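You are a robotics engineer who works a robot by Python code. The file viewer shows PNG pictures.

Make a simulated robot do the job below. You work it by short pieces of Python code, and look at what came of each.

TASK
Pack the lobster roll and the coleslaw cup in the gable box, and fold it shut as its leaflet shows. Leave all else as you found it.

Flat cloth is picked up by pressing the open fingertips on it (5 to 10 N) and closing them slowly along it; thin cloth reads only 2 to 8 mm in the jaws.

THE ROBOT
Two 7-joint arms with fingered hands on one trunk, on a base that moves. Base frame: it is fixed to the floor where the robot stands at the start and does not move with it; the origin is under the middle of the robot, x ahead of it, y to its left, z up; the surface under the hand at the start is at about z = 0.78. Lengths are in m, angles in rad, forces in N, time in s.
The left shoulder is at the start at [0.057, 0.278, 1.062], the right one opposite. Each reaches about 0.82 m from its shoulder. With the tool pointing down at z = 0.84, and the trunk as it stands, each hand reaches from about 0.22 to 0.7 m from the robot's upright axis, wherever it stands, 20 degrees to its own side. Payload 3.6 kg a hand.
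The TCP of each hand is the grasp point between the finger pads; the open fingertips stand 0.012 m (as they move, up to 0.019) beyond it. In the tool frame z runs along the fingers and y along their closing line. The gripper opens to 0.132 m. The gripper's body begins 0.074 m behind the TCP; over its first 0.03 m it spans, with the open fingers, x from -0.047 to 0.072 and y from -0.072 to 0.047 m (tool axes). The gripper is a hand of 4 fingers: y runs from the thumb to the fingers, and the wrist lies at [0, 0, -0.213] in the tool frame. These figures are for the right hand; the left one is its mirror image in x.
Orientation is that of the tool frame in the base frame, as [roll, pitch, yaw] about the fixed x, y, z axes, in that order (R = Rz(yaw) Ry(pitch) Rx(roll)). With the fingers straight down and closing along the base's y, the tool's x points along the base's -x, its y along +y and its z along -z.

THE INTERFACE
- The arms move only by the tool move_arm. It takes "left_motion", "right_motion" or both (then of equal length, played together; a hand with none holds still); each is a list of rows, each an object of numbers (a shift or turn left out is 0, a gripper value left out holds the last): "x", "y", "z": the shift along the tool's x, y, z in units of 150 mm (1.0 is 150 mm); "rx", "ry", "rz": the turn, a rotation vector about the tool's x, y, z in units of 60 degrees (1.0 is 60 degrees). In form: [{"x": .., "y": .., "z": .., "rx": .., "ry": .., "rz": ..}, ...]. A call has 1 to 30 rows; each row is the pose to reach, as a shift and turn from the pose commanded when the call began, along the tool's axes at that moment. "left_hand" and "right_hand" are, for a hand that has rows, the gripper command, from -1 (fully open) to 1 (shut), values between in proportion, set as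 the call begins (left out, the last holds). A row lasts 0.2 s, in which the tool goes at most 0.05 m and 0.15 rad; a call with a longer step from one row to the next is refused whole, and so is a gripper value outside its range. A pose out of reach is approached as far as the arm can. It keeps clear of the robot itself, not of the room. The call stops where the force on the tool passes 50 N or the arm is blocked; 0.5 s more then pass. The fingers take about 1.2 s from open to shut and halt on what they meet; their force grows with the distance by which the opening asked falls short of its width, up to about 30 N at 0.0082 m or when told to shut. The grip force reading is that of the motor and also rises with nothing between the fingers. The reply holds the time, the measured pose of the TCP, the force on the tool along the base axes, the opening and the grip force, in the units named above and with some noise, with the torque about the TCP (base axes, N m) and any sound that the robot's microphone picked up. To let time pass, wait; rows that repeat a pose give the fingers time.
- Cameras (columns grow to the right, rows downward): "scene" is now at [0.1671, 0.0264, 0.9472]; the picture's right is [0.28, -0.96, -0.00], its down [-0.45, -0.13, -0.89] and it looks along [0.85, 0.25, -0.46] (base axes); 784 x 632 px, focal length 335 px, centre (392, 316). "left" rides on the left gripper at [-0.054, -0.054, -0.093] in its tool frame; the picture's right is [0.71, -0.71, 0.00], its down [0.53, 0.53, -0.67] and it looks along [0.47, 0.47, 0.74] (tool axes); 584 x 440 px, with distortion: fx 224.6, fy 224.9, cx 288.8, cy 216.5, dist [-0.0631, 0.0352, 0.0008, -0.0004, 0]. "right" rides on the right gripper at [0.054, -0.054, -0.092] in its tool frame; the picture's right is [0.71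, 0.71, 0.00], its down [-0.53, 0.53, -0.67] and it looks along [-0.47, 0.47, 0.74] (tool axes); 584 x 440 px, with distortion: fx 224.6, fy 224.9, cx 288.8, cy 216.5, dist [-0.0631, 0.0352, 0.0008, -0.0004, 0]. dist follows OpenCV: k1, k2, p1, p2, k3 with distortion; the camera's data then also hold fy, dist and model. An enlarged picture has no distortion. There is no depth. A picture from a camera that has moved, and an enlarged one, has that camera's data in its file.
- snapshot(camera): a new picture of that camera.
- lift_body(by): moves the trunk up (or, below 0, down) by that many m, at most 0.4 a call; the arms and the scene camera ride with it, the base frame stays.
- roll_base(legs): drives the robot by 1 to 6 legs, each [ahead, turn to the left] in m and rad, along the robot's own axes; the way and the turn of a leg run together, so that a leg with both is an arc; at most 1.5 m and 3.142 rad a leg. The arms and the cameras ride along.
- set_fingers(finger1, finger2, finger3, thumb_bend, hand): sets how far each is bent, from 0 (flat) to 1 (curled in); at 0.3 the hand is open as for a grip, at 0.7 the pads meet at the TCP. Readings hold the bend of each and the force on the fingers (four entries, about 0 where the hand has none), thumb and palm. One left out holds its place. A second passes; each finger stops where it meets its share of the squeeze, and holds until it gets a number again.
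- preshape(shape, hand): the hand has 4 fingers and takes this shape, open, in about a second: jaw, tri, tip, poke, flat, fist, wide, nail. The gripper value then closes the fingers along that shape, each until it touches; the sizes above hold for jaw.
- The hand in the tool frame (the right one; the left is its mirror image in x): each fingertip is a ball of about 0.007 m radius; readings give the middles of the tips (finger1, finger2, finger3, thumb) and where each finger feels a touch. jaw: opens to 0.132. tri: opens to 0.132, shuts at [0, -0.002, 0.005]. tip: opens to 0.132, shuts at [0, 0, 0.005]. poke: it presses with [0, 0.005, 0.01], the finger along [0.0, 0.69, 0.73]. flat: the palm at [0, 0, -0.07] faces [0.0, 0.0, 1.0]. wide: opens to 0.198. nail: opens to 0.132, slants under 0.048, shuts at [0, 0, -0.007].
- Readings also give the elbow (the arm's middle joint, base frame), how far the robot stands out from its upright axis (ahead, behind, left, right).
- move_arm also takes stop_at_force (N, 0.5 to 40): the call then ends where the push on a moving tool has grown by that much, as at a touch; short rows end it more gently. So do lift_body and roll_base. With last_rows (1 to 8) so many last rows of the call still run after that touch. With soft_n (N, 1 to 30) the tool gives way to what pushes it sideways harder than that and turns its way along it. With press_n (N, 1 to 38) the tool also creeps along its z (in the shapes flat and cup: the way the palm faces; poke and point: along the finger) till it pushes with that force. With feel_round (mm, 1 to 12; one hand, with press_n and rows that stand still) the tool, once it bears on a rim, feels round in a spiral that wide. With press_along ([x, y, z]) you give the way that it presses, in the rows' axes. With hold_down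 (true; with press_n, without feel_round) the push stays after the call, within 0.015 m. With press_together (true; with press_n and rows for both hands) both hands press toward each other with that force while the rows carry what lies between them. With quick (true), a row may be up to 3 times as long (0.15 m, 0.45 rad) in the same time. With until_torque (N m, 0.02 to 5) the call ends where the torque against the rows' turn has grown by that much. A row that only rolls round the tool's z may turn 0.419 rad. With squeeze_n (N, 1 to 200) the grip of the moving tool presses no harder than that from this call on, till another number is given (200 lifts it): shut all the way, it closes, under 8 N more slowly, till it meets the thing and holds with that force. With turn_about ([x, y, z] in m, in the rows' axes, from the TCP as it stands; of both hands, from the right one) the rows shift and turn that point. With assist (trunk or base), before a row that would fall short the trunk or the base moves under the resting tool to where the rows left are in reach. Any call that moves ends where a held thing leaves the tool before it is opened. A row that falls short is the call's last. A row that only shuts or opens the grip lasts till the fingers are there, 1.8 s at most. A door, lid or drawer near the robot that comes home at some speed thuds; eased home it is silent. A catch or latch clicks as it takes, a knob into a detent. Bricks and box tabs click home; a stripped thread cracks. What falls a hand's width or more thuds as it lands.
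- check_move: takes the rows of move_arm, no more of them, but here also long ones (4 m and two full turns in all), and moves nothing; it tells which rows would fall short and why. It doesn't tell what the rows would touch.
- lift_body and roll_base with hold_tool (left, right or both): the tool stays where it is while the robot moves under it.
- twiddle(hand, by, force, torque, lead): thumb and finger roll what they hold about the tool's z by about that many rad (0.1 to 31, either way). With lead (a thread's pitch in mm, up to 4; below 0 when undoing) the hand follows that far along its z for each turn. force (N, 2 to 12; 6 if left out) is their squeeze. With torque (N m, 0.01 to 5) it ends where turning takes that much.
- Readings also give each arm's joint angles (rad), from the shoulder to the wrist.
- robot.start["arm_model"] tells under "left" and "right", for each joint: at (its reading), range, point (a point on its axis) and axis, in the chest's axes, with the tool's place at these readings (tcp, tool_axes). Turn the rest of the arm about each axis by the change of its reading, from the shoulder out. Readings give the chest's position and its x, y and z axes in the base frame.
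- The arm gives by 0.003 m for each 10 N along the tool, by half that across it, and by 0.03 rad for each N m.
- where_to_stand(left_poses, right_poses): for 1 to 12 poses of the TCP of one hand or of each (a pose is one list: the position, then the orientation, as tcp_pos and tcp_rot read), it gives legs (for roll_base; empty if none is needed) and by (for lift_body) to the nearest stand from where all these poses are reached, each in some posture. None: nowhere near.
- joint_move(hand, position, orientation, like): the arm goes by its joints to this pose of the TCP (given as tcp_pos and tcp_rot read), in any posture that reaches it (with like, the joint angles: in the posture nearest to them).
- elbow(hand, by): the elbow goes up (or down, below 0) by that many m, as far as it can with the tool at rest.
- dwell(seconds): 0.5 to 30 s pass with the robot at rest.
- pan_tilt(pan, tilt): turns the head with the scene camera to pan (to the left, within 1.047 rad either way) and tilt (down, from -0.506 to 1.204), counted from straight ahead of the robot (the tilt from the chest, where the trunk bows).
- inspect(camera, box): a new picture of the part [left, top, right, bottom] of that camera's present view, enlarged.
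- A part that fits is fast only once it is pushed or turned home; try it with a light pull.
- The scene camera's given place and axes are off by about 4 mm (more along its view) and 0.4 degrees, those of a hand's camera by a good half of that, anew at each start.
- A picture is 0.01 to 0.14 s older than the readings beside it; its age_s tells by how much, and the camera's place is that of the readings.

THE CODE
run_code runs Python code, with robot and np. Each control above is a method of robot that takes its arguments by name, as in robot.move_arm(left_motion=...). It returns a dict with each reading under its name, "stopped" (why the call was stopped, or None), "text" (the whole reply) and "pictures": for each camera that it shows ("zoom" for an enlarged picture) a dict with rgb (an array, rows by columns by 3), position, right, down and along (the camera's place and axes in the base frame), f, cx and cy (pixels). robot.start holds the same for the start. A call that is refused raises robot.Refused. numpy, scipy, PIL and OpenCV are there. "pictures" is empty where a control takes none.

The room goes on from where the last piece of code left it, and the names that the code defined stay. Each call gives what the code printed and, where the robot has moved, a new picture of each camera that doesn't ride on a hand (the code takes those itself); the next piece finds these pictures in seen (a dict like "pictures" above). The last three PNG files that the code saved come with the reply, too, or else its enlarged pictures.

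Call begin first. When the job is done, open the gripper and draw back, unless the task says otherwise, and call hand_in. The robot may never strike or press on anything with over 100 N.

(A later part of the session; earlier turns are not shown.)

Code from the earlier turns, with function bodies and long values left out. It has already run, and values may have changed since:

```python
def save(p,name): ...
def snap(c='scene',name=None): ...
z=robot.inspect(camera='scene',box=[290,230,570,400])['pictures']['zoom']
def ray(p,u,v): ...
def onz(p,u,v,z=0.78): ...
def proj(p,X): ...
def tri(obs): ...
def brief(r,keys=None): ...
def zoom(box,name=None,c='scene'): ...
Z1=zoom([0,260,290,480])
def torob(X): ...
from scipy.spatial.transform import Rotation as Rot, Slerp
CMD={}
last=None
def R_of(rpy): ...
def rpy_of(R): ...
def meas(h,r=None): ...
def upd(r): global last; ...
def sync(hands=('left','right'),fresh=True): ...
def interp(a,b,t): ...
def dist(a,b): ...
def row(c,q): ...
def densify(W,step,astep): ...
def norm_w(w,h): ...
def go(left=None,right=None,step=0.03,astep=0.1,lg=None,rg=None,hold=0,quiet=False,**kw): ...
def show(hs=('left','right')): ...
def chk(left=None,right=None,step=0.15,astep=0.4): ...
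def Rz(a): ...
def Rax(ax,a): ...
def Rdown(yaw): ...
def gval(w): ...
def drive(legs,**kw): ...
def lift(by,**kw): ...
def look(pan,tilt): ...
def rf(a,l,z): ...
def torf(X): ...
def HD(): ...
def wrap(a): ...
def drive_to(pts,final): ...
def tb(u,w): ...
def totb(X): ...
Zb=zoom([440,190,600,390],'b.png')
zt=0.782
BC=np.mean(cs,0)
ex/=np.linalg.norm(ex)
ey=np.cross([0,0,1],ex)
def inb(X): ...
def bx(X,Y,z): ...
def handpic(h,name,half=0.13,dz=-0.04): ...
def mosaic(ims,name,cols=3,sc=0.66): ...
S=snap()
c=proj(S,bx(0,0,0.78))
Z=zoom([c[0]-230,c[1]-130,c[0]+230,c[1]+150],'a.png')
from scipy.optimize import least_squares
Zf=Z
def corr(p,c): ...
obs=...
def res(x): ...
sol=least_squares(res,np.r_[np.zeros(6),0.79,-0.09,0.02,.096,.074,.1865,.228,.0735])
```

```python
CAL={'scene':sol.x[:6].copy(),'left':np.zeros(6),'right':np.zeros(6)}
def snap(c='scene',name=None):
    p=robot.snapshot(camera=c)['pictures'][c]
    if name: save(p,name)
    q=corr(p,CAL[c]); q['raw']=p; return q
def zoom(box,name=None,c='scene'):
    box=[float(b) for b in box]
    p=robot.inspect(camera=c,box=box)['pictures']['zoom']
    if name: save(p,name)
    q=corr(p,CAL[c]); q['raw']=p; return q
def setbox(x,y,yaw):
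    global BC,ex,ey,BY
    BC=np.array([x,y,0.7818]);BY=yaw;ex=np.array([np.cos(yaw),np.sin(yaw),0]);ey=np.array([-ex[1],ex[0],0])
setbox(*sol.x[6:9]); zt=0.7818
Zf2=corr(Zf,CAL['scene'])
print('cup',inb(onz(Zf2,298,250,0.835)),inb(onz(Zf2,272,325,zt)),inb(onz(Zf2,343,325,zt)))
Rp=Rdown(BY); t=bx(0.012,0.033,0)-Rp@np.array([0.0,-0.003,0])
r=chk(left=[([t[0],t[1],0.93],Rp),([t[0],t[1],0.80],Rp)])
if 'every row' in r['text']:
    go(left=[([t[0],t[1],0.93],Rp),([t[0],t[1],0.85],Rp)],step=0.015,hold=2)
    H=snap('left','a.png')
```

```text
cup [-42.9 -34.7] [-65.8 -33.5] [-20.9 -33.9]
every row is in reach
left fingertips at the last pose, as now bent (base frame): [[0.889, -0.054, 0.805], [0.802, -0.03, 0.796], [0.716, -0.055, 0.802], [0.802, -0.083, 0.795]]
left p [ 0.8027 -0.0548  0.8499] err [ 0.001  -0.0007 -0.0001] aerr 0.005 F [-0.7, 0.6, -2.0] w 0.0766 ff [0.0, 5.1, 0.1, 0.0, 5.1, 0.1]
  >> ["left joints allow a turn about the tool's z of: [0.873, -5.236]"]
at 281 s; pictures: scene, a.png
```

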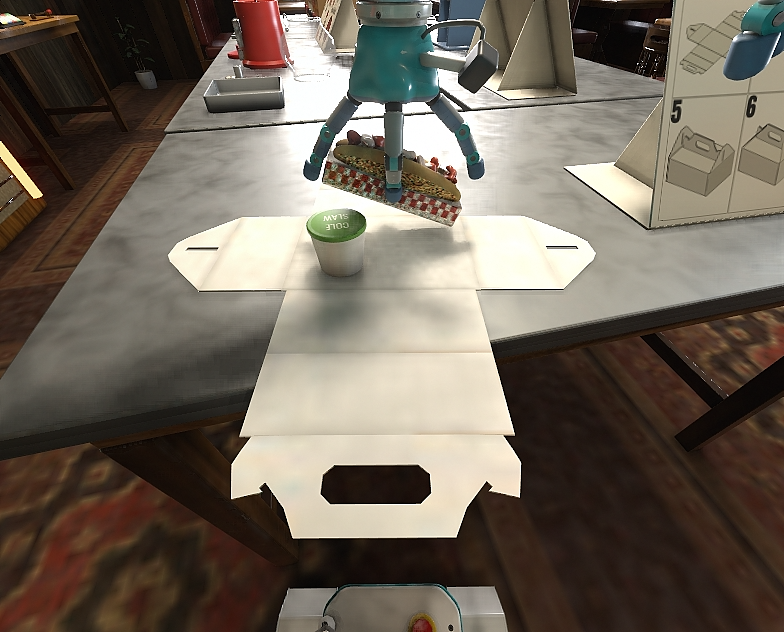

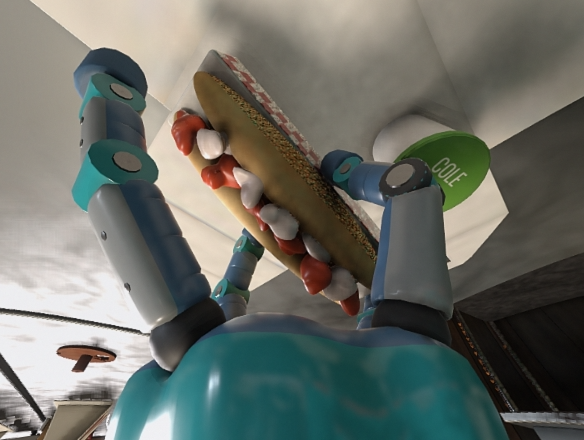

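```python
p,R=CMD['left']
go(left=([p[0],p[1],0.812],None),step=0.003,hold=2)
print(last['left_mean force'])
go(left=([p[0],p[1],0.798],None),step=0.0015,stop_at_force=3)
Z=handpic('left','a.png',0.1,0)
```

```text
left p [ 0.8019 -0.0547  0.8129] err [ 0.0002 -0.0006  0.0009] aerr 0.004 F [0.3, 0.4, -1.0] w 0.0766 ff [0.1, 5.2, 0.0, 0.0, 5.1, 0.0]
  >> ["left joints allow a turn about the tool's z of: [0.873, -5.236]"]
[-0.02, 0.05, -1.53]
STOPPED: stopped in row 8 (left hand): the force on the tool changed by as much as was asked; the commanded pose now lies on the row's line, as far along as the tool got
left p [ 0.8026 -0.0553  0.8042] err [0. 0. 0.] aerr 0.000 F [-0.4, -0.4, -0.1] w 0.0769 ff [0.0, 5.9, 0.0, 0.1, 5.8, 0.1]
  >> ["left joints allow a turn about the tool's z of: [0.873, -5.236]", "stopped in row 8 (left hand): the force on the tool changed by as much as was asked; the commanded pose now lies on the row's line, as far along as the tool got"]
at 286 s; pictures: scene, a.png
```

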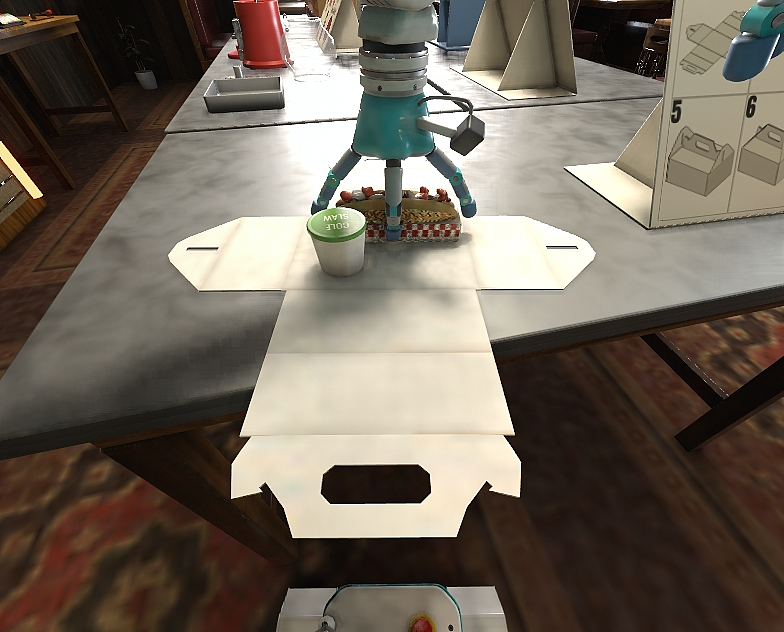

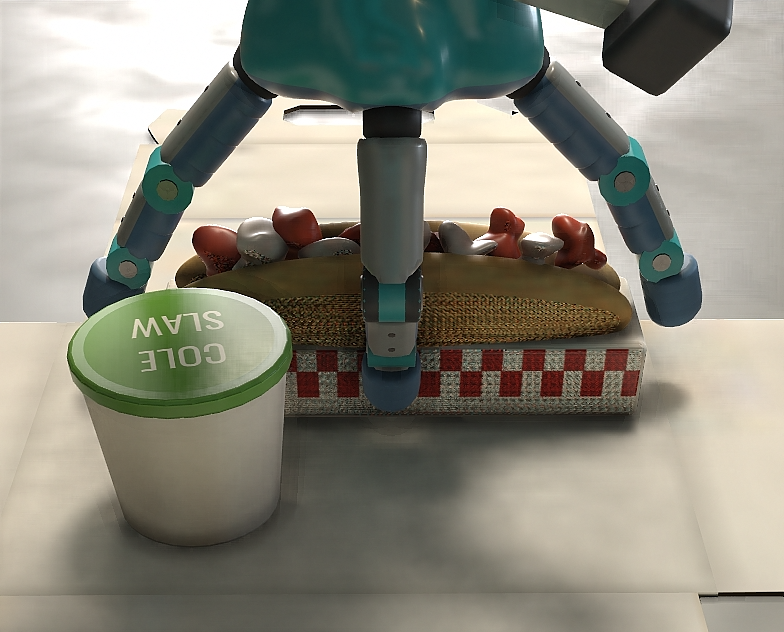

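```python
upd(robot.set_fingers(finger1=0.08,finger3=0.08,finger2=0.45,thumb_bend=0.42,hand='left'))
print(last['left_fingertips'],last['left_finger forces'])
p,R=CMD['left']
go(left=([p[0],p[1],0.93],None),step=0.012)
upd(robot.preshape(shape='jaw',hand='left'))
go(left=CMD['left'],hold=3)
H=snap('left','b.png')
go(left=(rf(0.42,0.3,0.95),Rdown(HD())))
S=snap(); c=proj(S,bx(0,0,0.78))
Z=zoom([c[0]-120,c[1]-100,c[0]+120,c[1]+80],'a.png')
```

```text
[[-0.0941, -0.0006, -0.0074], [0.0, 0.0386, 0.0061], [0.0939, -0.0004, -0.008], [0.0002, -0.0515, 0.0052]] [0.0, 0.0, 0.0, 0.0, 0.0, 0.0]
left p [ 0.8017 -0.0557  0.929 ] err [-0.0009 -0.0004 -0.001 ] aerr 0.002 F [0.8, 0.1, -0.6] w 0.0944 ff [0.0, 0.0, 0.1, 0.1, 0.1, 0.0]
  >> ["left joints allow a turn about the tool's z of: [0.873, -5.061]"]
left p [ 0.8017 -0.0555  0.9289] err [-0.0009 -0.0002 -0.0011] aerr 0.000 F [-0.1, -0.4, 0.0] w 0.1307 ff [0.1, 0.0, 0.1, 0.0, 0.0, 0.0]
  >> ["left joints allow a turn about the tool's z of: [0.873, -5.061]"]
left p [ 0.4939 -0.1594  0.9485] err [ 0.0011 -0.0003 -0.0015] aerr 0.010 F [0.0, 0.0, -0.4] w 0.1307 ff [0.1, 0.0, 0.0, 0.0, 0.0, 0.0]
  >> ["left joints allow a turn about the tool's z of: [2.269, -3.491]"]
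at 296 s; pictures: scene, b.png, a.png
```

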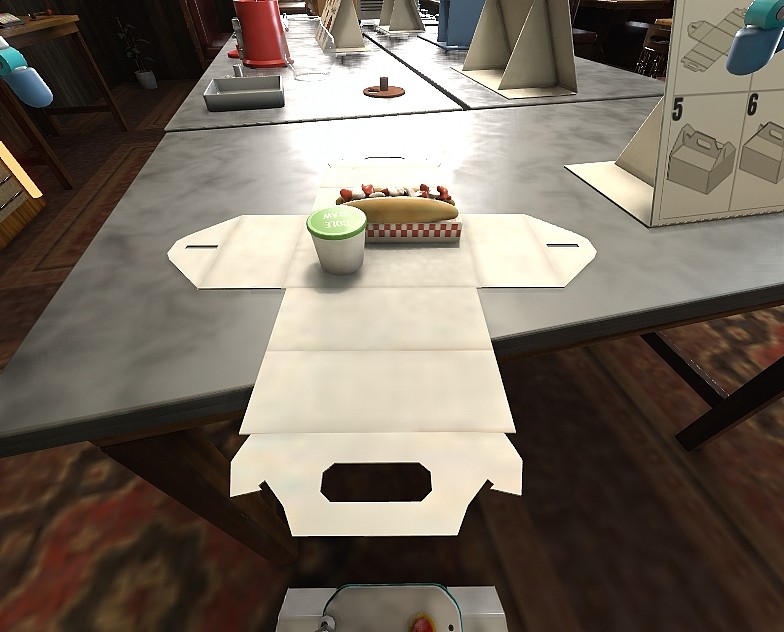

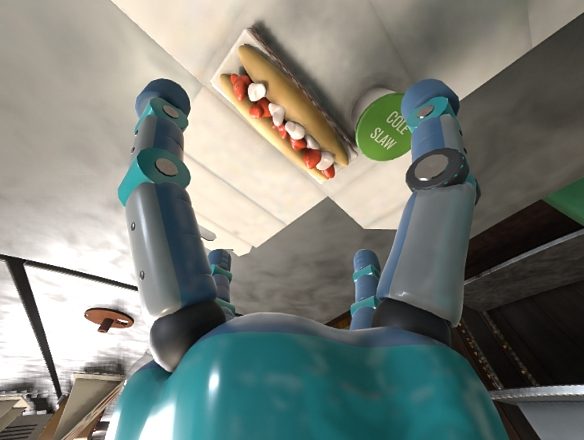

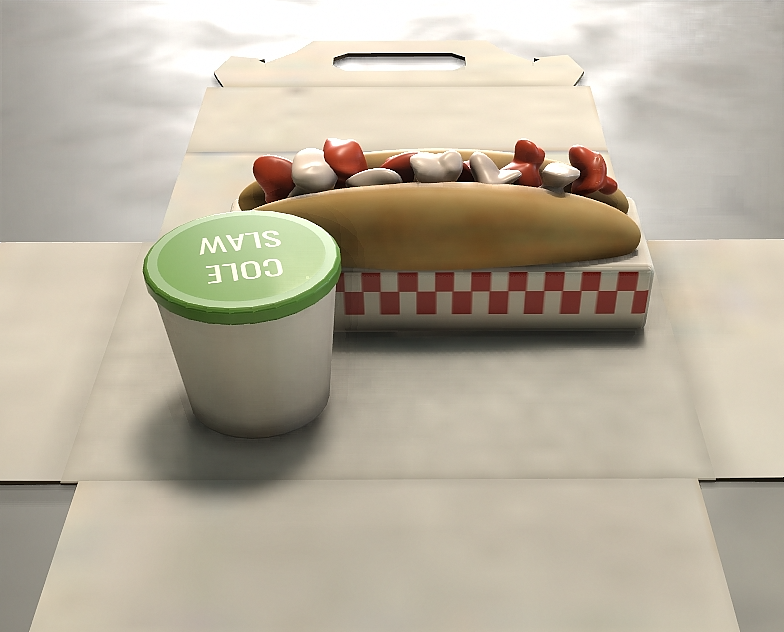

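```python
print('roll',inb(onz(Z,642,330,zt)),inb(onz(Z,340,332,zt)))
go(left=(rf(0.45,0.12,1.0),Rdown(HD()+0.38)))
look(0.38,0.1)
ims=[]
for b in [0,0.15,0.3,0.45,0.6,0.75,0.9,1.0]:
    upd(robot.set_fingers(finger1=0,finger3=0,finger2=b,thumb_bend=0 if b>0.65 else b,hand='left')); upd(robot.dwell(seconds=0.5))
    print(b,last['left_bend'],last['left_fingertips'][1],last['left_fingertips'][3])
    if b in (0,0.6,0.9,1.0): ims.append(handpic('left',None,0.09)['rgb'])
upd(robot.preshape(shape='nail',hand='left'))
go(left=CMD['left'],lg=gval(0.04),hold=8,quiet=True)
upd(robot.set_fingers(finger1=0,finger3=0,hand='left'))
print(last['left_bend'],last['left_fingertips'])
ims.append(handpic('left',None,0.09)['rgb'])
ims.append(handpic('left','b.png',0.04,-0.01)['rgb'])
mosaic(ims,'a.png')
```

```text
roll [89.2  8. ] [-18.6   7.8]
left p [ 0.6736 -0.1276  0.998 ] err [ 0.0011 -0.0005 -0.002 ] aerr 0.003 F [-0.3, 0.2, 0.3] w 0.1307 ff [0.0, 0.1, 0.0, 0.1, 0.0, 0.0]
  >> ["left joints allow a turn about the tool's z of: [2.967, -2.967]"]
0 [0.03, 0.11, 0.1, 0.04] [0.0001, 0.0912, -0.0047] [0.0, -0.0978, -0.0123]
0.15 [0.04, 0.15, 0.0, 0.0] [0.0001, 0.0879, -0.0028] [0.0003, -0.0879, -0.0041]
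0.3 [0.04, 0.3, 0.0, 0.3] [-0.0006, 0.0718, 0.0051] [0.0002, -0.073, 0.0043]
0.45 [0.04, 0.39, 0.0, 0.34] [0.0003, 0.0583, 0.0072] [0.0004, -0.0648, 0.0071]
0.6 [0.04, 0.57, 0.0, 0.6] [0.0004, 0.0284, 0.0058] [0.0002, -0.0237, 0.0049]
0.75 [0.04, 0.72, 0.0, 0.37] [0.0001, 0.0047, 0.0018] [-0.0003, -0.0778, -0.0014]
0.9 [0.04, 0.84, 0.0, 0.05] [-0.0007, -0.0118, -0.0114] [-0.0001, -0.098, -0.0122]
1.0 [0.04, 0.94, 0.0, 0.0] [0.0001, -0.0192, -0.0282] [0.0001, -0.097, -0.0125]
[0.06, 0.62, 0.0, 0.52] [[-0.0955, -0.0002, -0.0088], [-0.0004, 0.0268, -0.0064], [0.098, 0.0006, -0.0122], [0.0001, -0.0264, -0.007]]
at 319 s; pictures: scene, b.png, a.png
```

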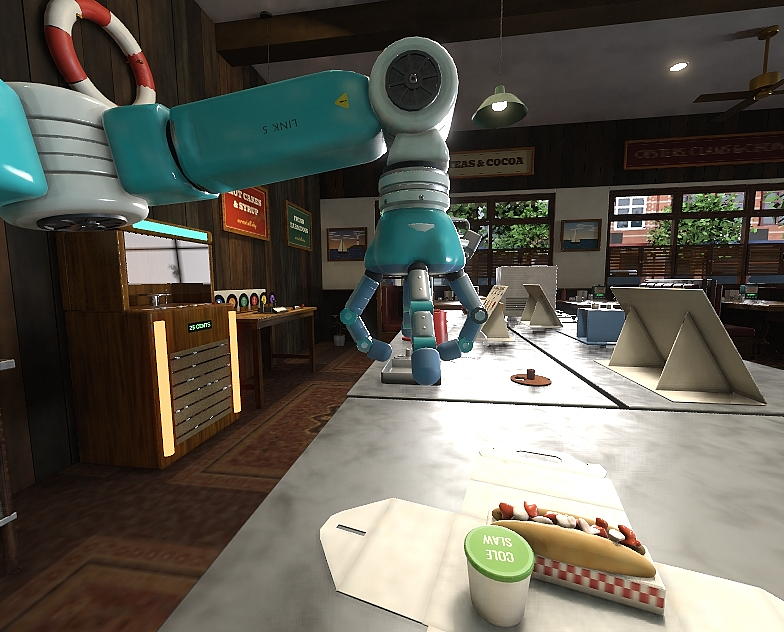

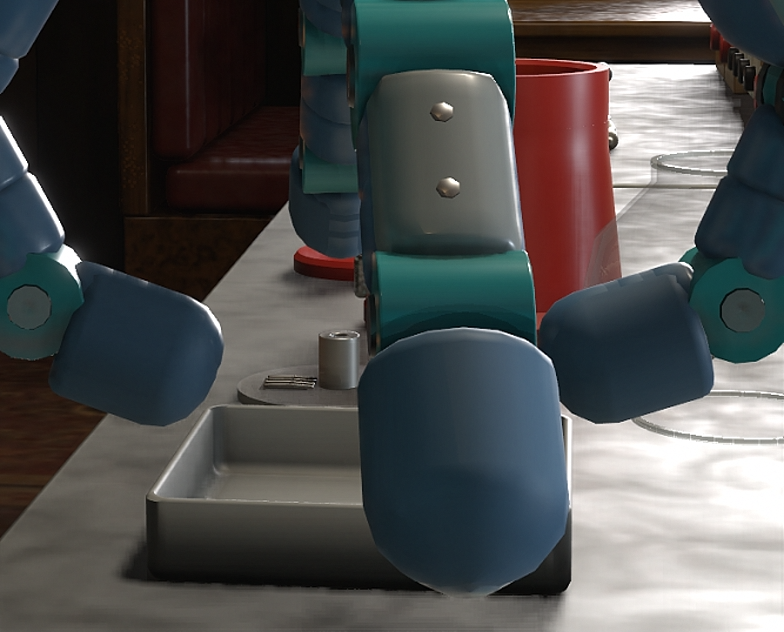

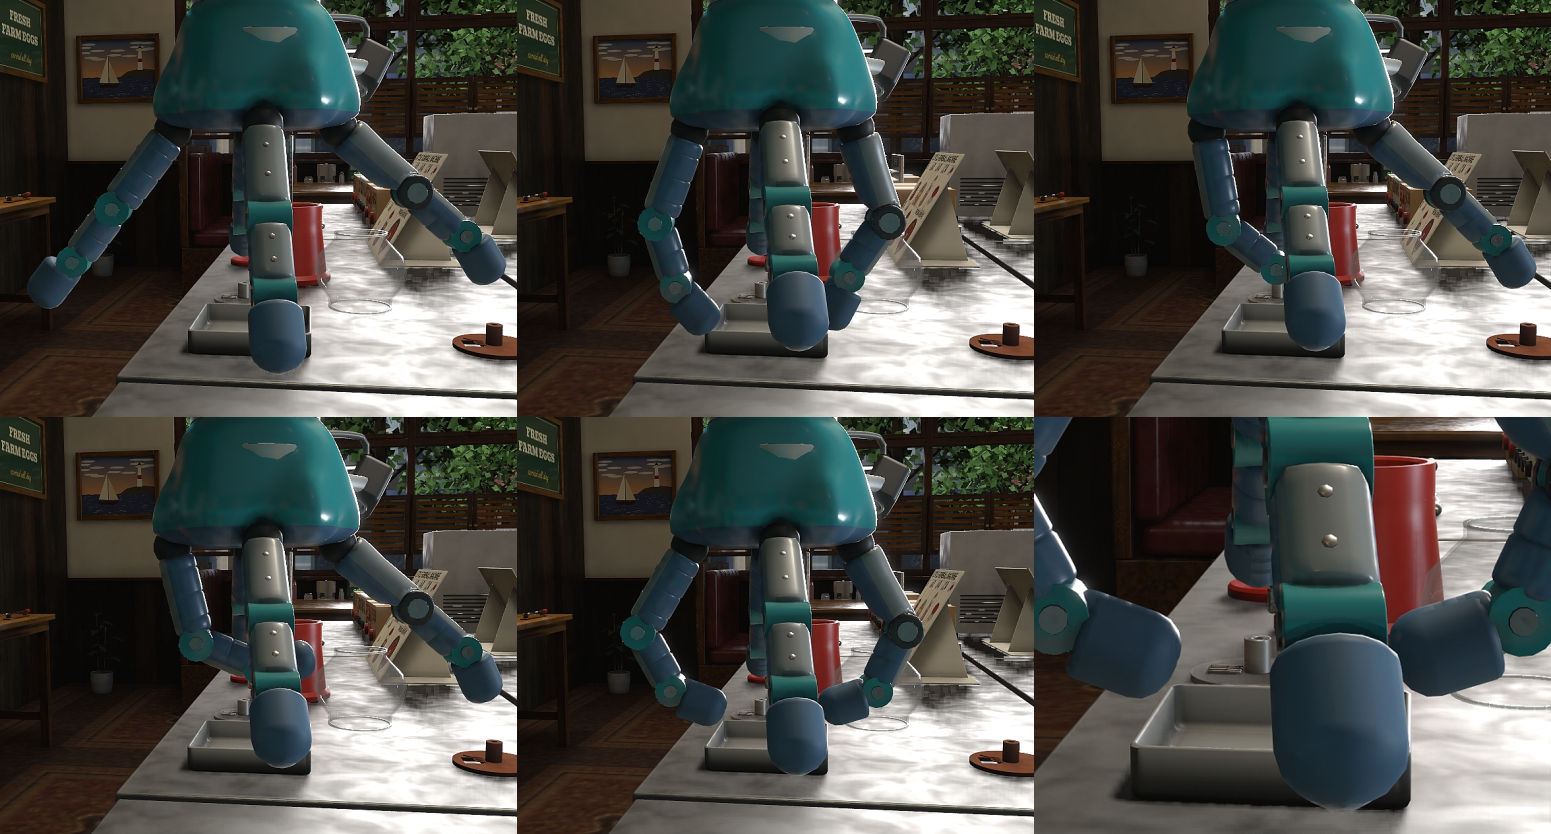

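```python
upd(robot.set_fingers(finger1=0,finger3=0,thumb_bend=0,hand='left')); upd(robot.dwell(seconds=1.0))
print(last['left_fingertips'])
def tipw(h,i):
    p,R=meas(h); return p+R@np.array(last[h+'_fingertips'][i])
def pose_for(h,i,X,R):
    return (np.array(X)-R@np.array(last[h+'_fingertips'][i]),R)
Rn=Rax(ey,-0.035)@Rdown(BY+np.pi/2)
print(Rn[:,1])
w=[pose_for('left',1,bx(-0.265,0,0.88),Rn),pose_for('left',1,bx(-0.265,0,0.80),Rn)]
chk(left=w)
go(left=w,step=0.02)
go(left=pose_for('left',1,bx(-0.265,0,0.778),Rn),step=0.002,stop_at_force=2.5)
print([inb(tipw('left',i)).tolist()+[round(tipw('left',i)[2],4)] for i in range(4)],last.get('left_touch'))
look(0.5,0.7)
def zat(X,half,name=None,c='scene'):
    S=snap(c); cc=proj(S,X); s=half*S['f']/((np.array(X)-S['position'])@S['along']); H_,W_=S['rgb'].shape[:2]; k=W_/H_
    return zoom([max(0,cc[0]-s*k),max(0,cc[1]-s),min(W_,cc[0]+s*k),min(H_,cc[1]+s)],name,c)
Z=zat(bx(-0.24,0,0.79),0.05,'a.png')
```

```text
[[-0.0955, -0.0002, -0.0088], [-0.0004, 0.0268, -0.0064], [0.098, 0.0006, -0.0122], [0.0, -0.08, -0.0022]]
[-0.9994 -0.0076 -0.035 ]
every row is in reach
left fingertips at the last pose, as now bent (base frame): [[0.551, 0.003, 0.803], [0.524, -0.092, 0.8], [0.552, -0.19, 0.806], [0.632, -0.091, 0.799]]
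left p [ 0.5522 -0.0917  0.793 ] err [ 0.0002  0.0007 -0.0015] aerr 0.005 F [0.4, -0.3, -0.3] w 0.122 ff [0.0, 0.1, 0.0, 0.1, 0.1, 0.1]
  >> ["left joints allow a turn about the tool's z of: [2.269, -4.014]"]
STOPPED: stopped in row 9 (left hand): the force on the tool changed by as much as was asked; the commanded pose now lies on the row's line, as far along as the tool got
left p [ 0.5527 -0.0912  0.7791] err [0. 0. 0.] aerr 0.000 F [-0.1, 1.0, 2.4] w 0.1254 ff [0.0, 1.8, 0.0, 0.0, 0.0, 0.1]
  >> ["left joints allow a turn about the tool's z of: [2.269, -4.189]", "stopped in row 9 (left hand): the force on the tool changed by as much as was asked; the commanded pose now lies on the row's line, as far along as the tool got"]
[[-237.9, 101.6, np.float64(0.7941)], [-263.5, 0.1, np.float64(0.7852)], [-238.1, -97.2, np.float64(0.7912)], [-140.0, 0.5, np.float64(0.7946)]] [None, [0.0002, 0.0237, -0.001], None, None]
at 328 s; pictures: scene, a.png
```

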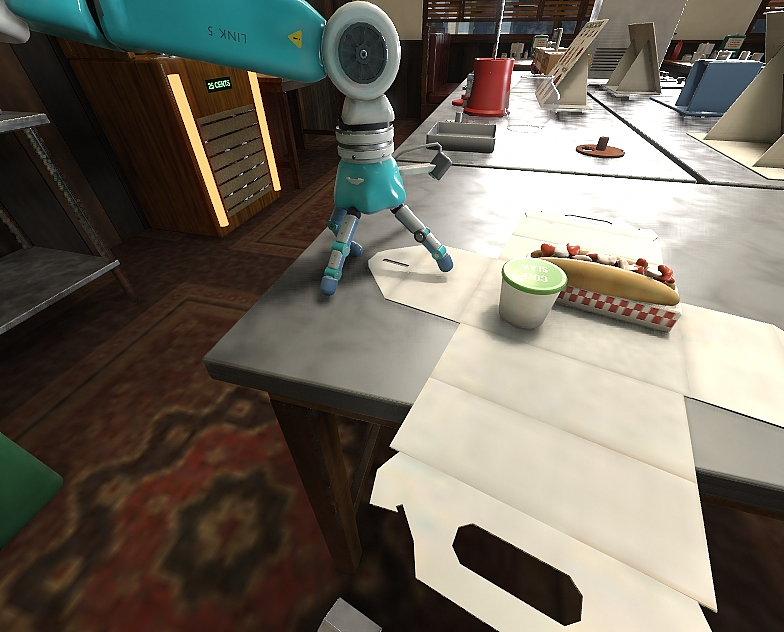

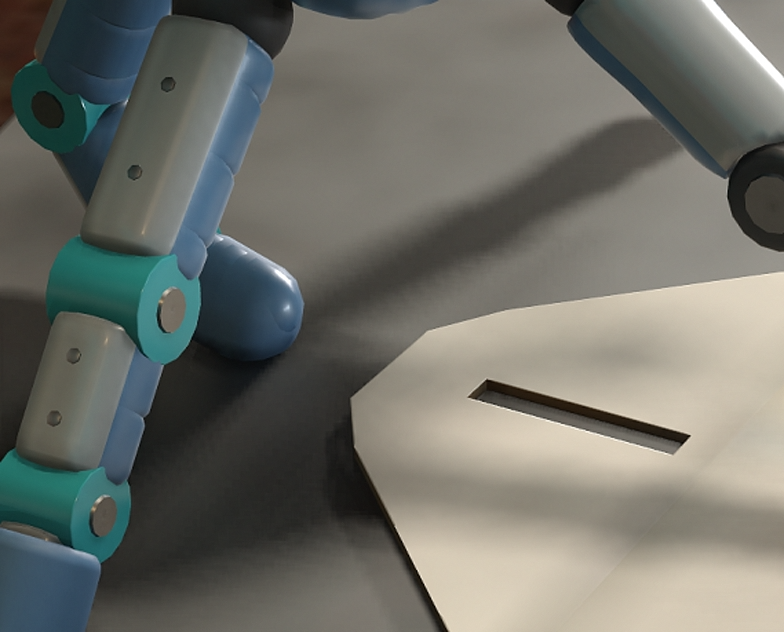

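```python
for k in range(4):
    p,R=CMD['left']
    go(left=(p+ex*0.007,R),step=0.0035,hold=2,quiet=True)
    print(k,inb(tipw('left',1)),round(tipw('left',1)[2],4),last['left_mean force'],last['left_finger forces'],last.get('left_touch'),last['left_fingertips'][1])
Z=zat(bx(-0.23,0,0.79),0.05,'a.png')
print([proj(Z,bx(*q,zt)) for q in [(-0.242,0.012),(-0.242,-0.012),(-0.19,0.003)]])
```

```text
0 [-258.4   -0.3] 0.7856 [-0.01, -0.12, 1.89] [0.1, 2.1, 0.0, 0.0, 0.0, 0.0] [None, [0.0, 0.0237, -0.0009], None, None] [0.0, 0.0272, -0.007]
1 [-252.4    0. ] 0.7862 [-0.63, 0.53, 0.87] [0.0, 0.8, 0.0, 0.0, 0.1, 0.0] [None, [0.0006, 0.0244, -0.0001], None, None] [0.0, 0.0272, -0.007]
2 [-245.7   -0.2] 0.7875 [-0.97, 0.32, 2.43] [0.0, 2.9, 0.1, 0.0, 0.0, 0.0] [None, [-0.0005, 0.0235, -0.0016], None, None] [0.0, 0.0272, -0.007]
3 [-239.2    0.1] 0.7865 [-1.82, -0.12, 2.79] [0.0, 3.3, 0.0, 0.0, 0.0, 0.0] [None, [-0.0002, 0.0235, -0.0018], None, None] [0.0001, 0.0271, -0.0069]
[array([365.938 , 311.1966]), array([290.238 , 377.6452]), array([626.078 , 414.0135])]
at 331 s; pictures: scene, a.png
```

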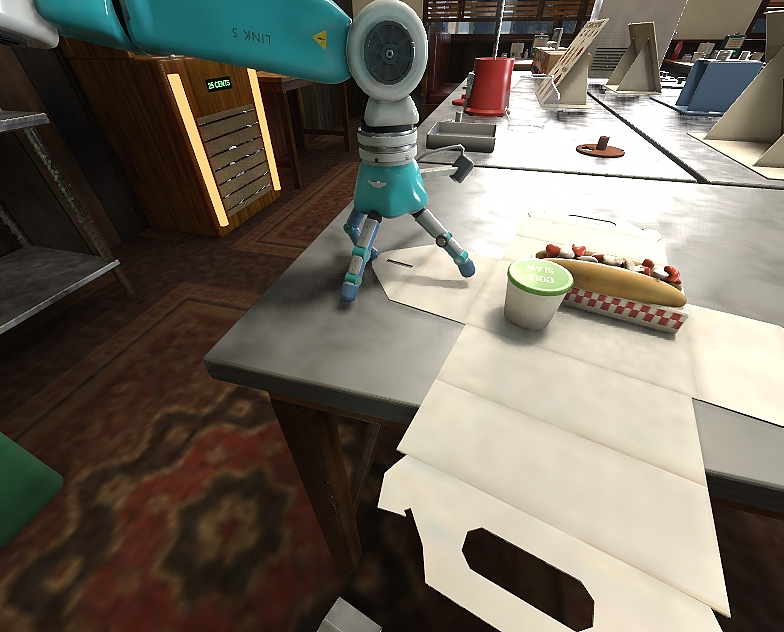

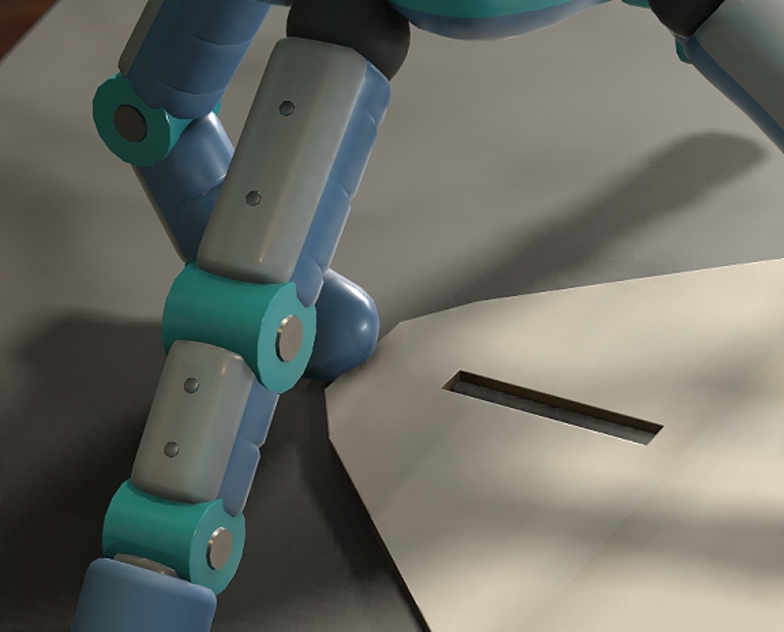

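```python
upd(robot.preshape(shape='poke',hand='right')); upd(robot.dwell(seconds=0.5))
print(last['right_fingertips'])
Rh=Rdown(BY+np.pi/2)
w=[pose_for('right',3,bx(0.16,-0.02,0.90),Rh),pose_for('right',3,bx(0.16,-0.02,0.80),Rh)]
chk(right=w)
go(right=w,step=0.02)
go(right=pose_for('right',3,bx(0.16,-0.02,0.78),Rh),step=0.002,stop_at_force=3)
print(tipw('right',3),last.get('right_touch'))
go(right=CMD['right'],hold=5,press_n=12,hold_down=True,press_along=[0,0,1])
print(tipw('right',3),last.get('right_touch'))
for k in range(3):
    p,R=CMD['left']
    go(left=(p+ex*0.003-[0,0,0.0005],R),step=0.0015,hold=2,quiet=True)
    print(k,inb(tipw('left',1)),round(tipw('left',1)[2],4),last['left_mean force'],last['left_finger forces'],last.get('left_touch'),last['left_fingertips'][1],last['right_contact_force'])
Z=zat(bx(-0.23,0,0.79),0.05,'a.png')
```

```text
[[0.019, 0.0005, -0.0277], [-0.0001, 0.0188, -0.0275], [-0.0193, 0.0006, -0.0268], [0.0001, 0.0002, 0.0049]]
every row is in reach
right fingertips at the last pose, as now bent (base frame): [[0.95, -0.129, 0.831], [0.931, -0.11, 0.831], [0.95, -0.091, 0.831], [0.95, -0.11, 0.799]]
right p [ 0.9505 -0.1093  0.8024] err [ 0.0002 -0.0004 -0.0025] aerr 0.006 F [0.1, -1.3, -0.9] w 0.0 ff [0.0, 0.1, 0.0, 0.0, 0.0, 0.0]
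  >> ["right joints allow a turn about the tool's z of: [3.665, -2.618]"]
STOPPED: stopped in row 7 (right hand): the force on the tool changed by as much as was asked; the commanded pose now lies on the row's line, as far along as the tool got
right p [ 0.9508 -0.1099  0.7938] err [0. 0. 0.] aerr 0.000 F [0.9, 0.4, 1.9] w 0.0 ff [0.0, 0.0, 0.0, 0.0, 2.4, 0.0]
  >> ["right joints allow a turn about the tool's z of: [3.84, -2.618]", "stopped in row 7 (right hand): the force on the tool changed by as much as was asked; the commanded pose now lies on the row's line, as far along as the tool got"]
[ 0.9501 -0.1092  0.7883] [None, None, None, [0.0001, 0.002, 0.0122]]
right p [ 0.9506 -0.1099  0.7936] err [0. 0. 0.] aerr 0.000 F [2.9, 0.0, 11.9] w 0.0 ff [0.0, 0.1, 0.0, 0.0, 12.7, 0.0]
  >> ["right joints allow a turn about the tool's z of: [3.84, -2.618]"]
[ 0.9499 -0.1092  0.7881] [None, None, None, [0.0008, 0.002, 0.0121]]
0 [-240.1   -0.5] 0.7866 [-3.37, 0.35, 3.83] [0.1, 5.1, 0.0, 0.1, 0.1, 0.0] [None, [-0.0002, 0.0262, -0.0028], None, None] [0.0004, 0.0298, -0.0062] [1.1, 0.1, 11.0]
1 [-239.2   -0.9] 0.7872 [-3.65, 1.11, 3.66] [0.1, 5.2, 0.0, 0.0, 0.0, 0.0] [None, [0.0, 0.0277, -0.0016], None, None] [0.0002, 0.0316, -0.0076] [1.0, -0.9, 12.5]
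2 [-238.6   -0.7] 0.7872 [-4.29, 0.0, 4.75] [0.0, 6.3, 0.0, 0.0, 0.1, 0.0] [None, [0.001, 0.0314, -0.0016], None, None] [-0.0002, 0.0355, -0.0071] [0.8, -1.3, 15.6]
at 344 s; pictures: scene, a.png
```

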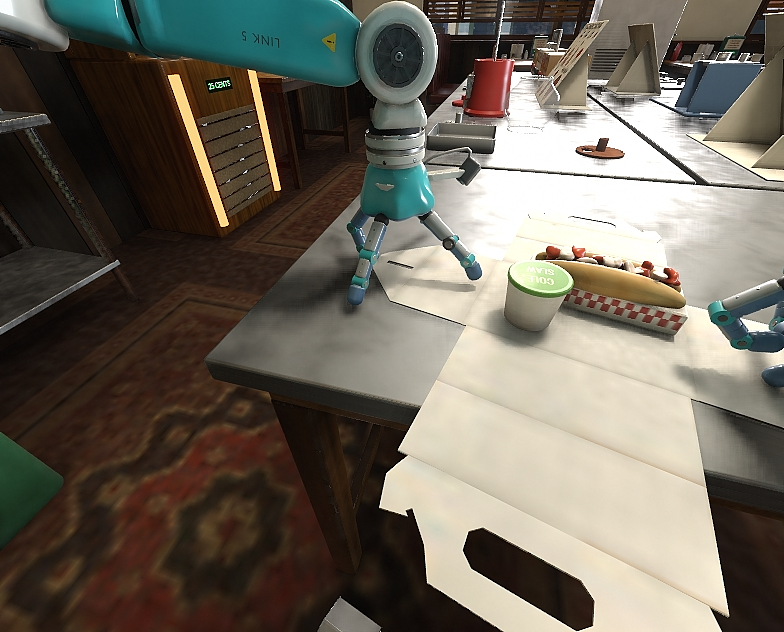

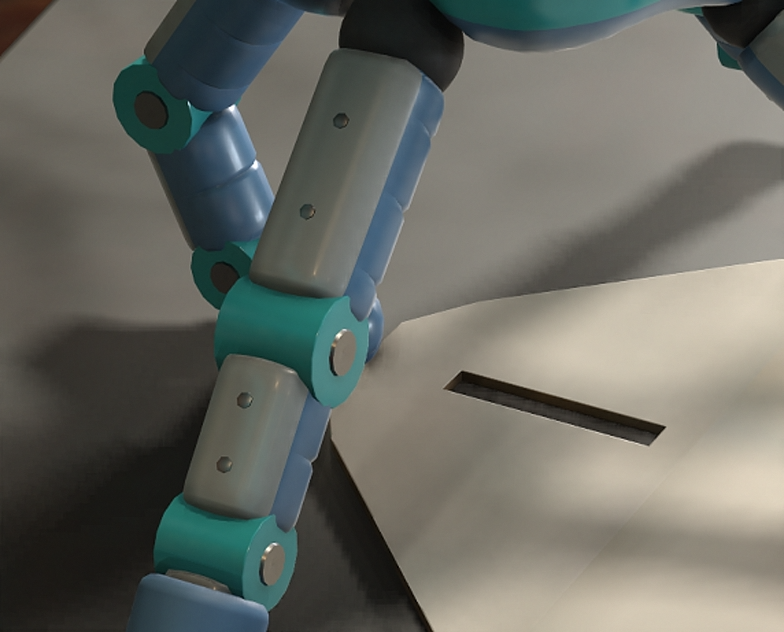

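```python
print(last['left_shape'])
p,R=CMD['left']
go(left=[(p-ex*0.015+[0,0,0.002],R),(p-ex*0.02+[0,0,0.03],R)],step=0.01)
upd(robot.preshape(shape='nail',hand='left'))
go(left=CMD['left'],lg=gval(0.04),hold=10,quiet=True,squeeze_n=10)
print(last['left_shape'],last['left_fingertips'])
Rn=Rax(ey,-0.07)@Rdown(BY+np.pi/2)
go(left=pose_for('left',1,bx(-0.255,0,0.797),Rn),step=0.01)
go(left=pose_for('left',1,bx(-0.255,0,0.778),Rn),step=0.002,stop_at_force=2.5)
def tips(h): return [inb(tipw(h,i)).tolist()+[round(float(tipw(h,i)[2])*1000,1)] for i in range(4)]
print(tips('left'),last.get('left_touch'))
```

```text
fingers
left p [ 0.5686 -0.0911  0.8083] err [-0.0011 -0.      0.0007] aerr 0.003 F [-0.3, -0.3, 0.9] w 0.1258 ff [0.0, 0.1, 0.1, 0.1, 0.1, 0.0]
  >> ["left joints allow a turn about the tool's z of: [2.269, -4.014]"]
nail [[-0.0945, 0.0, -0.0073], [-0.0002, 0.027, -0.0069], [0.0955, 0.0003, -0.0081], [0.0001, -0.0265, -0.0073]]
left p [ 0.5607 -0.093   0.7931] err [-0.0017 -0.0009  0.0011] aerr 0.006 F [0.5, -0.3, -0.5] w 0.0402 ff [0.1, 0.1, 0.0, 0.0, 0.0, 0.0]
  >> ["left joints allow a turn about the tool's z of: [2.269, -4.014]"]
STOPPED: stopped in row 8 (left hand): the force on the tool changed by as much as was asked; the commanded pose now lies on the row's line, as far along as the tool got
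left p [ 0.5605 -0.0921  0.7811] err [0. 0. 0.] aerr 0.000 F [0.1, 0.8, 1.9] w 0.0401 ff [0.1, 1.6, 0.0, 0.0, 0.0, 0.0]
  >> ["left joints allow a turn about the tool's z of: [2.269, -4.189]", "stopped in row 8 (left hand): the force on the tool changed by as much as was asked; the commanded pose now lies on the row's line, as far along as the tool got"]
[[-230.3, 94.3, 788.5], [-256.5, -0.8, 786.5], [-230.0, -95.7, 789.1], [-203.5, -0.2, 790.1]] [None, [0.0, 0.0262, -0.0014], None, None]
at 355 s; pictures: scene
```

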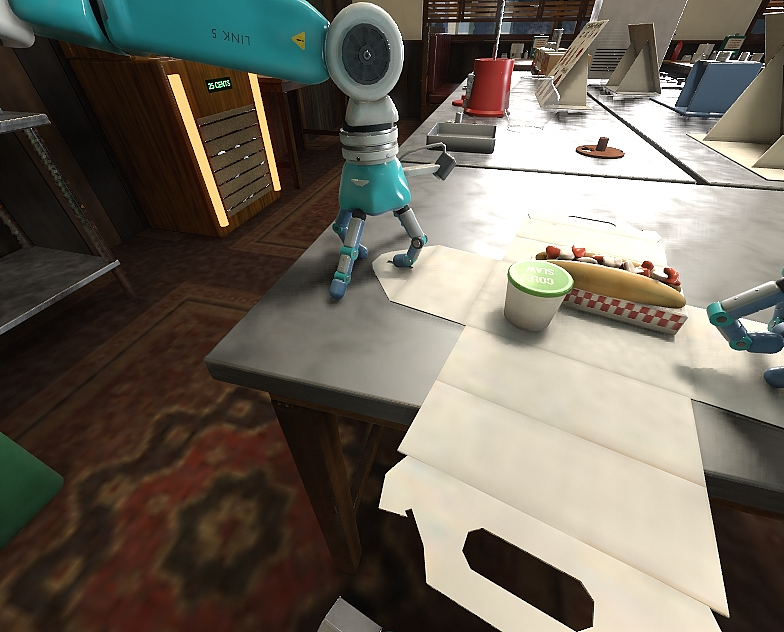

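```python
p,R=CMD['left']
go(left=(p+ex*0.008-[0,0,0.0008],R),step=0.004,hold=2,quiet=True)
for k in range(6):
    p,R=CMD['left']
    go(left=(p+ex*0.003,R),step=0.0015,hold=2,quiet=True)
    print(k,tips('left')[1],last['left_mean force'],last['left_finger forces'],last.get('left_touch'),last['left_fingertips'][1])
    if abs(last['left_mean force'][0])>6: break
Z=zat(bx(-0.23,0,0.79),0.05,'a.png')
```

```text
0 [-246.6, -1.1, 787.6] [-1.13, -0.39, 3.58] [0.0, 2.1, 0.1, 0.0, 0.0, 0.0] [None, [0.0012, 0.0251, -0.0003], None, None] [0.0007, 0.027, -0.0073]
1 [-243.9, -1.3, 785.8] [-1.48, 0.23, 4.18] [0.1, 4.6, 0.0, 0.0, 0.1, 0.0] [None, [-0.0004, 0.0253, -0.0001], None, None] [0.0007, 0.027, -0.0073]
2 [-240.6, -1.6, 786.9] [-1.49, 0.36, 4.15] [0.1, 4.2, 0.0, 0.0, 0.1, 0.1] [None, [0.0004, 0.0245, 0.0001], None, None] [0.0007, 0.027, -0.0073]
3 [-239.7, 0.3, 784.8] [-2.96, 0.01, 4.74] [0.2, 5.5, 0.0, 0.0, 0.0, 0.0] [None, [0.0002, 0.0248, -0.0002], None, None] [0.0, 0.0283, -0.0056]
4 [-238.4, 0.0, 786.6] [-5.79, -1.3, 5.84] [0.0, 9.9, 0.0, 0.0, 0.1, 0.0] [None, [-0.0002, 0.0255, -0.0018], None, None] [0.0001, 0.0286, -0.0061]
5 [-237.1, -0.5, 786.0] [-10.46, -1.93, 7.86] [0.1, 13.7, 0.0, 0.1, 0.0, 0.0] [None, [-0.0009, 0.0254, -0.0005], None, None] [0.0001, 0.0286, -0.0061]
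at 363 s; pictures: scene, a.png
```

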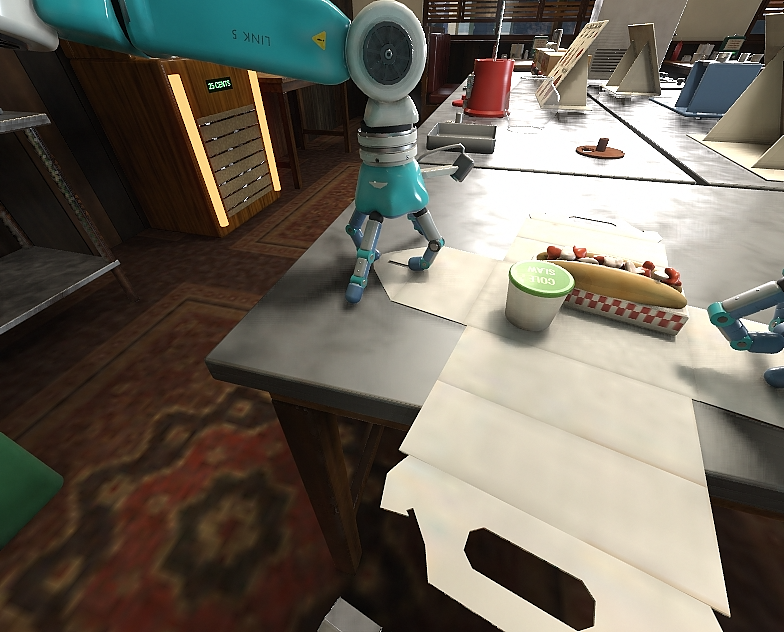

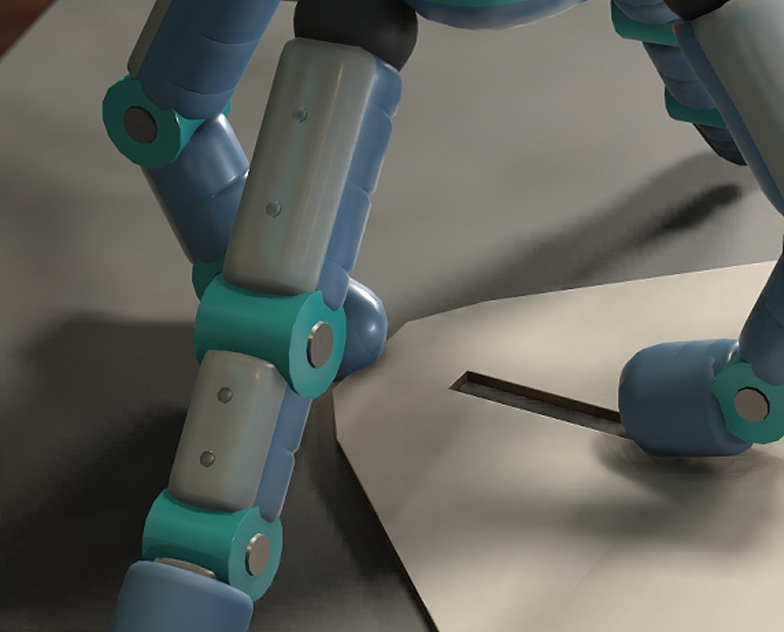

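```python
for k in range(4):
    p,R=CMD['left']
    go(left=(p+[0,0,0.002],R),step=0.001,hold=2,quiet=True)
    print(k,tips('left')[1],last['left_mean force'],last['left_finger forces'],last.get('left_touch'),last['left_fingertips'][1])
Z=zat(bx(-0.23,0,0.79),0.05,'a.png')
```

```text
0 [-235.6, 0.1, 785.8] [-10.66, -0.28, 4.35] [0.0, 11.2, 0.0, 0.0, 0.0, 0.1] [None, [0.0001, 0.0236, -0.0013], None, None] [-0.0002, 0.0266, -0.0059]
1 [-234.3, -1.5, 787.2] [-9.47, 0.64, 0.24] [0.1, 9.8, 0.0, 0.0, 0.1, 0.0] [None, [0.0004, 0.0218, -0.0002], None, None] [0.0006, 0.0261, -0.0068]
2 [-229.4, -0.5, 793.8] [-6.47, 0.46, 0.28] [0.1, 4.6, 0.0, 0.1, 0.1, 0.1] [None, [-0.001, 0.0184, -0.0027], None, None] [-0.0004, 0.0221, -0.0104]
3 [-228.4, -0.1, 794.3] [-0.7, -0.14, 0.21] [0.0, 0.1, 0.1, 0.1, 0.0, 0.0] None [0.0003, 0.0246, -0.0069]
at 368 s; pictures: scene, a.png
```

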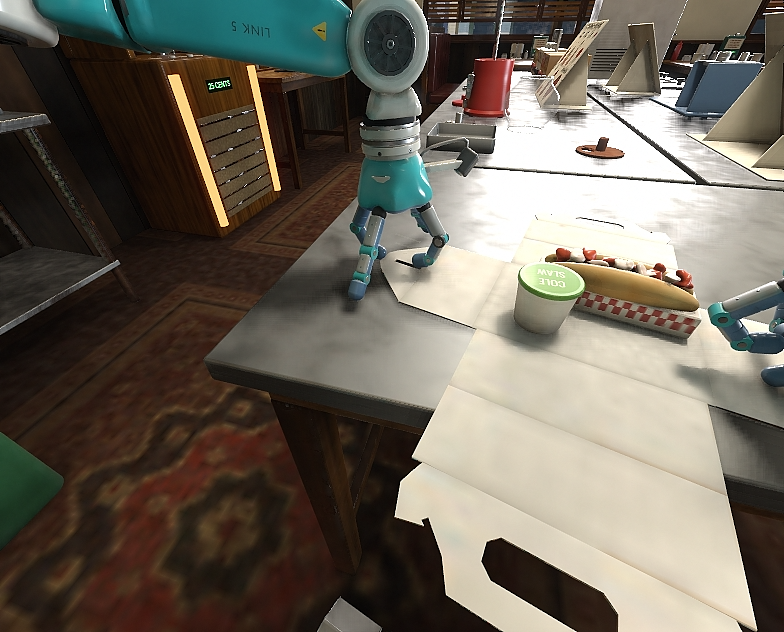

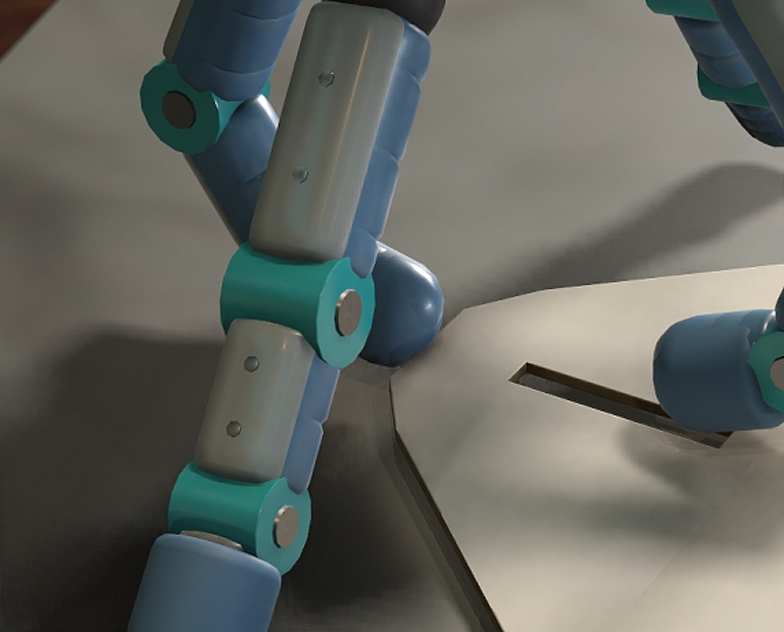

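```python
p,R=CMD['left']
go(left=[(p-ex*0.012+[0,0,0.004],R),(p-ex*0.02+[0,0,0.10],R)],step=0.01,hold=2)
print(last['right_contact_force'],tips('right')[3])
Z=zat(bx(-0.16,0,0.79),0.08,'a.png')
Z2=zat(bx(-0.19,-0.04,0.785),0.04,'b.png')
```

```text
left p [ 0.5652 -0.0926  0.8863] err [-0.0013 -0.0005 -0.002 ] aerr 0.011 F [-0.8, -0.3, -0.1] w 0.0398 ff [0.0, 0.0, 0.0, 0.0, 0.1, 0.0]
  >> ["left joints allow a turn about the tool's z of: [2.269, -3.665]"]
[-0.8, -0.4, 12.2] [158.0, -19.1, 789.1]
at 371 s; pictures: scene, a.png, b.png
```

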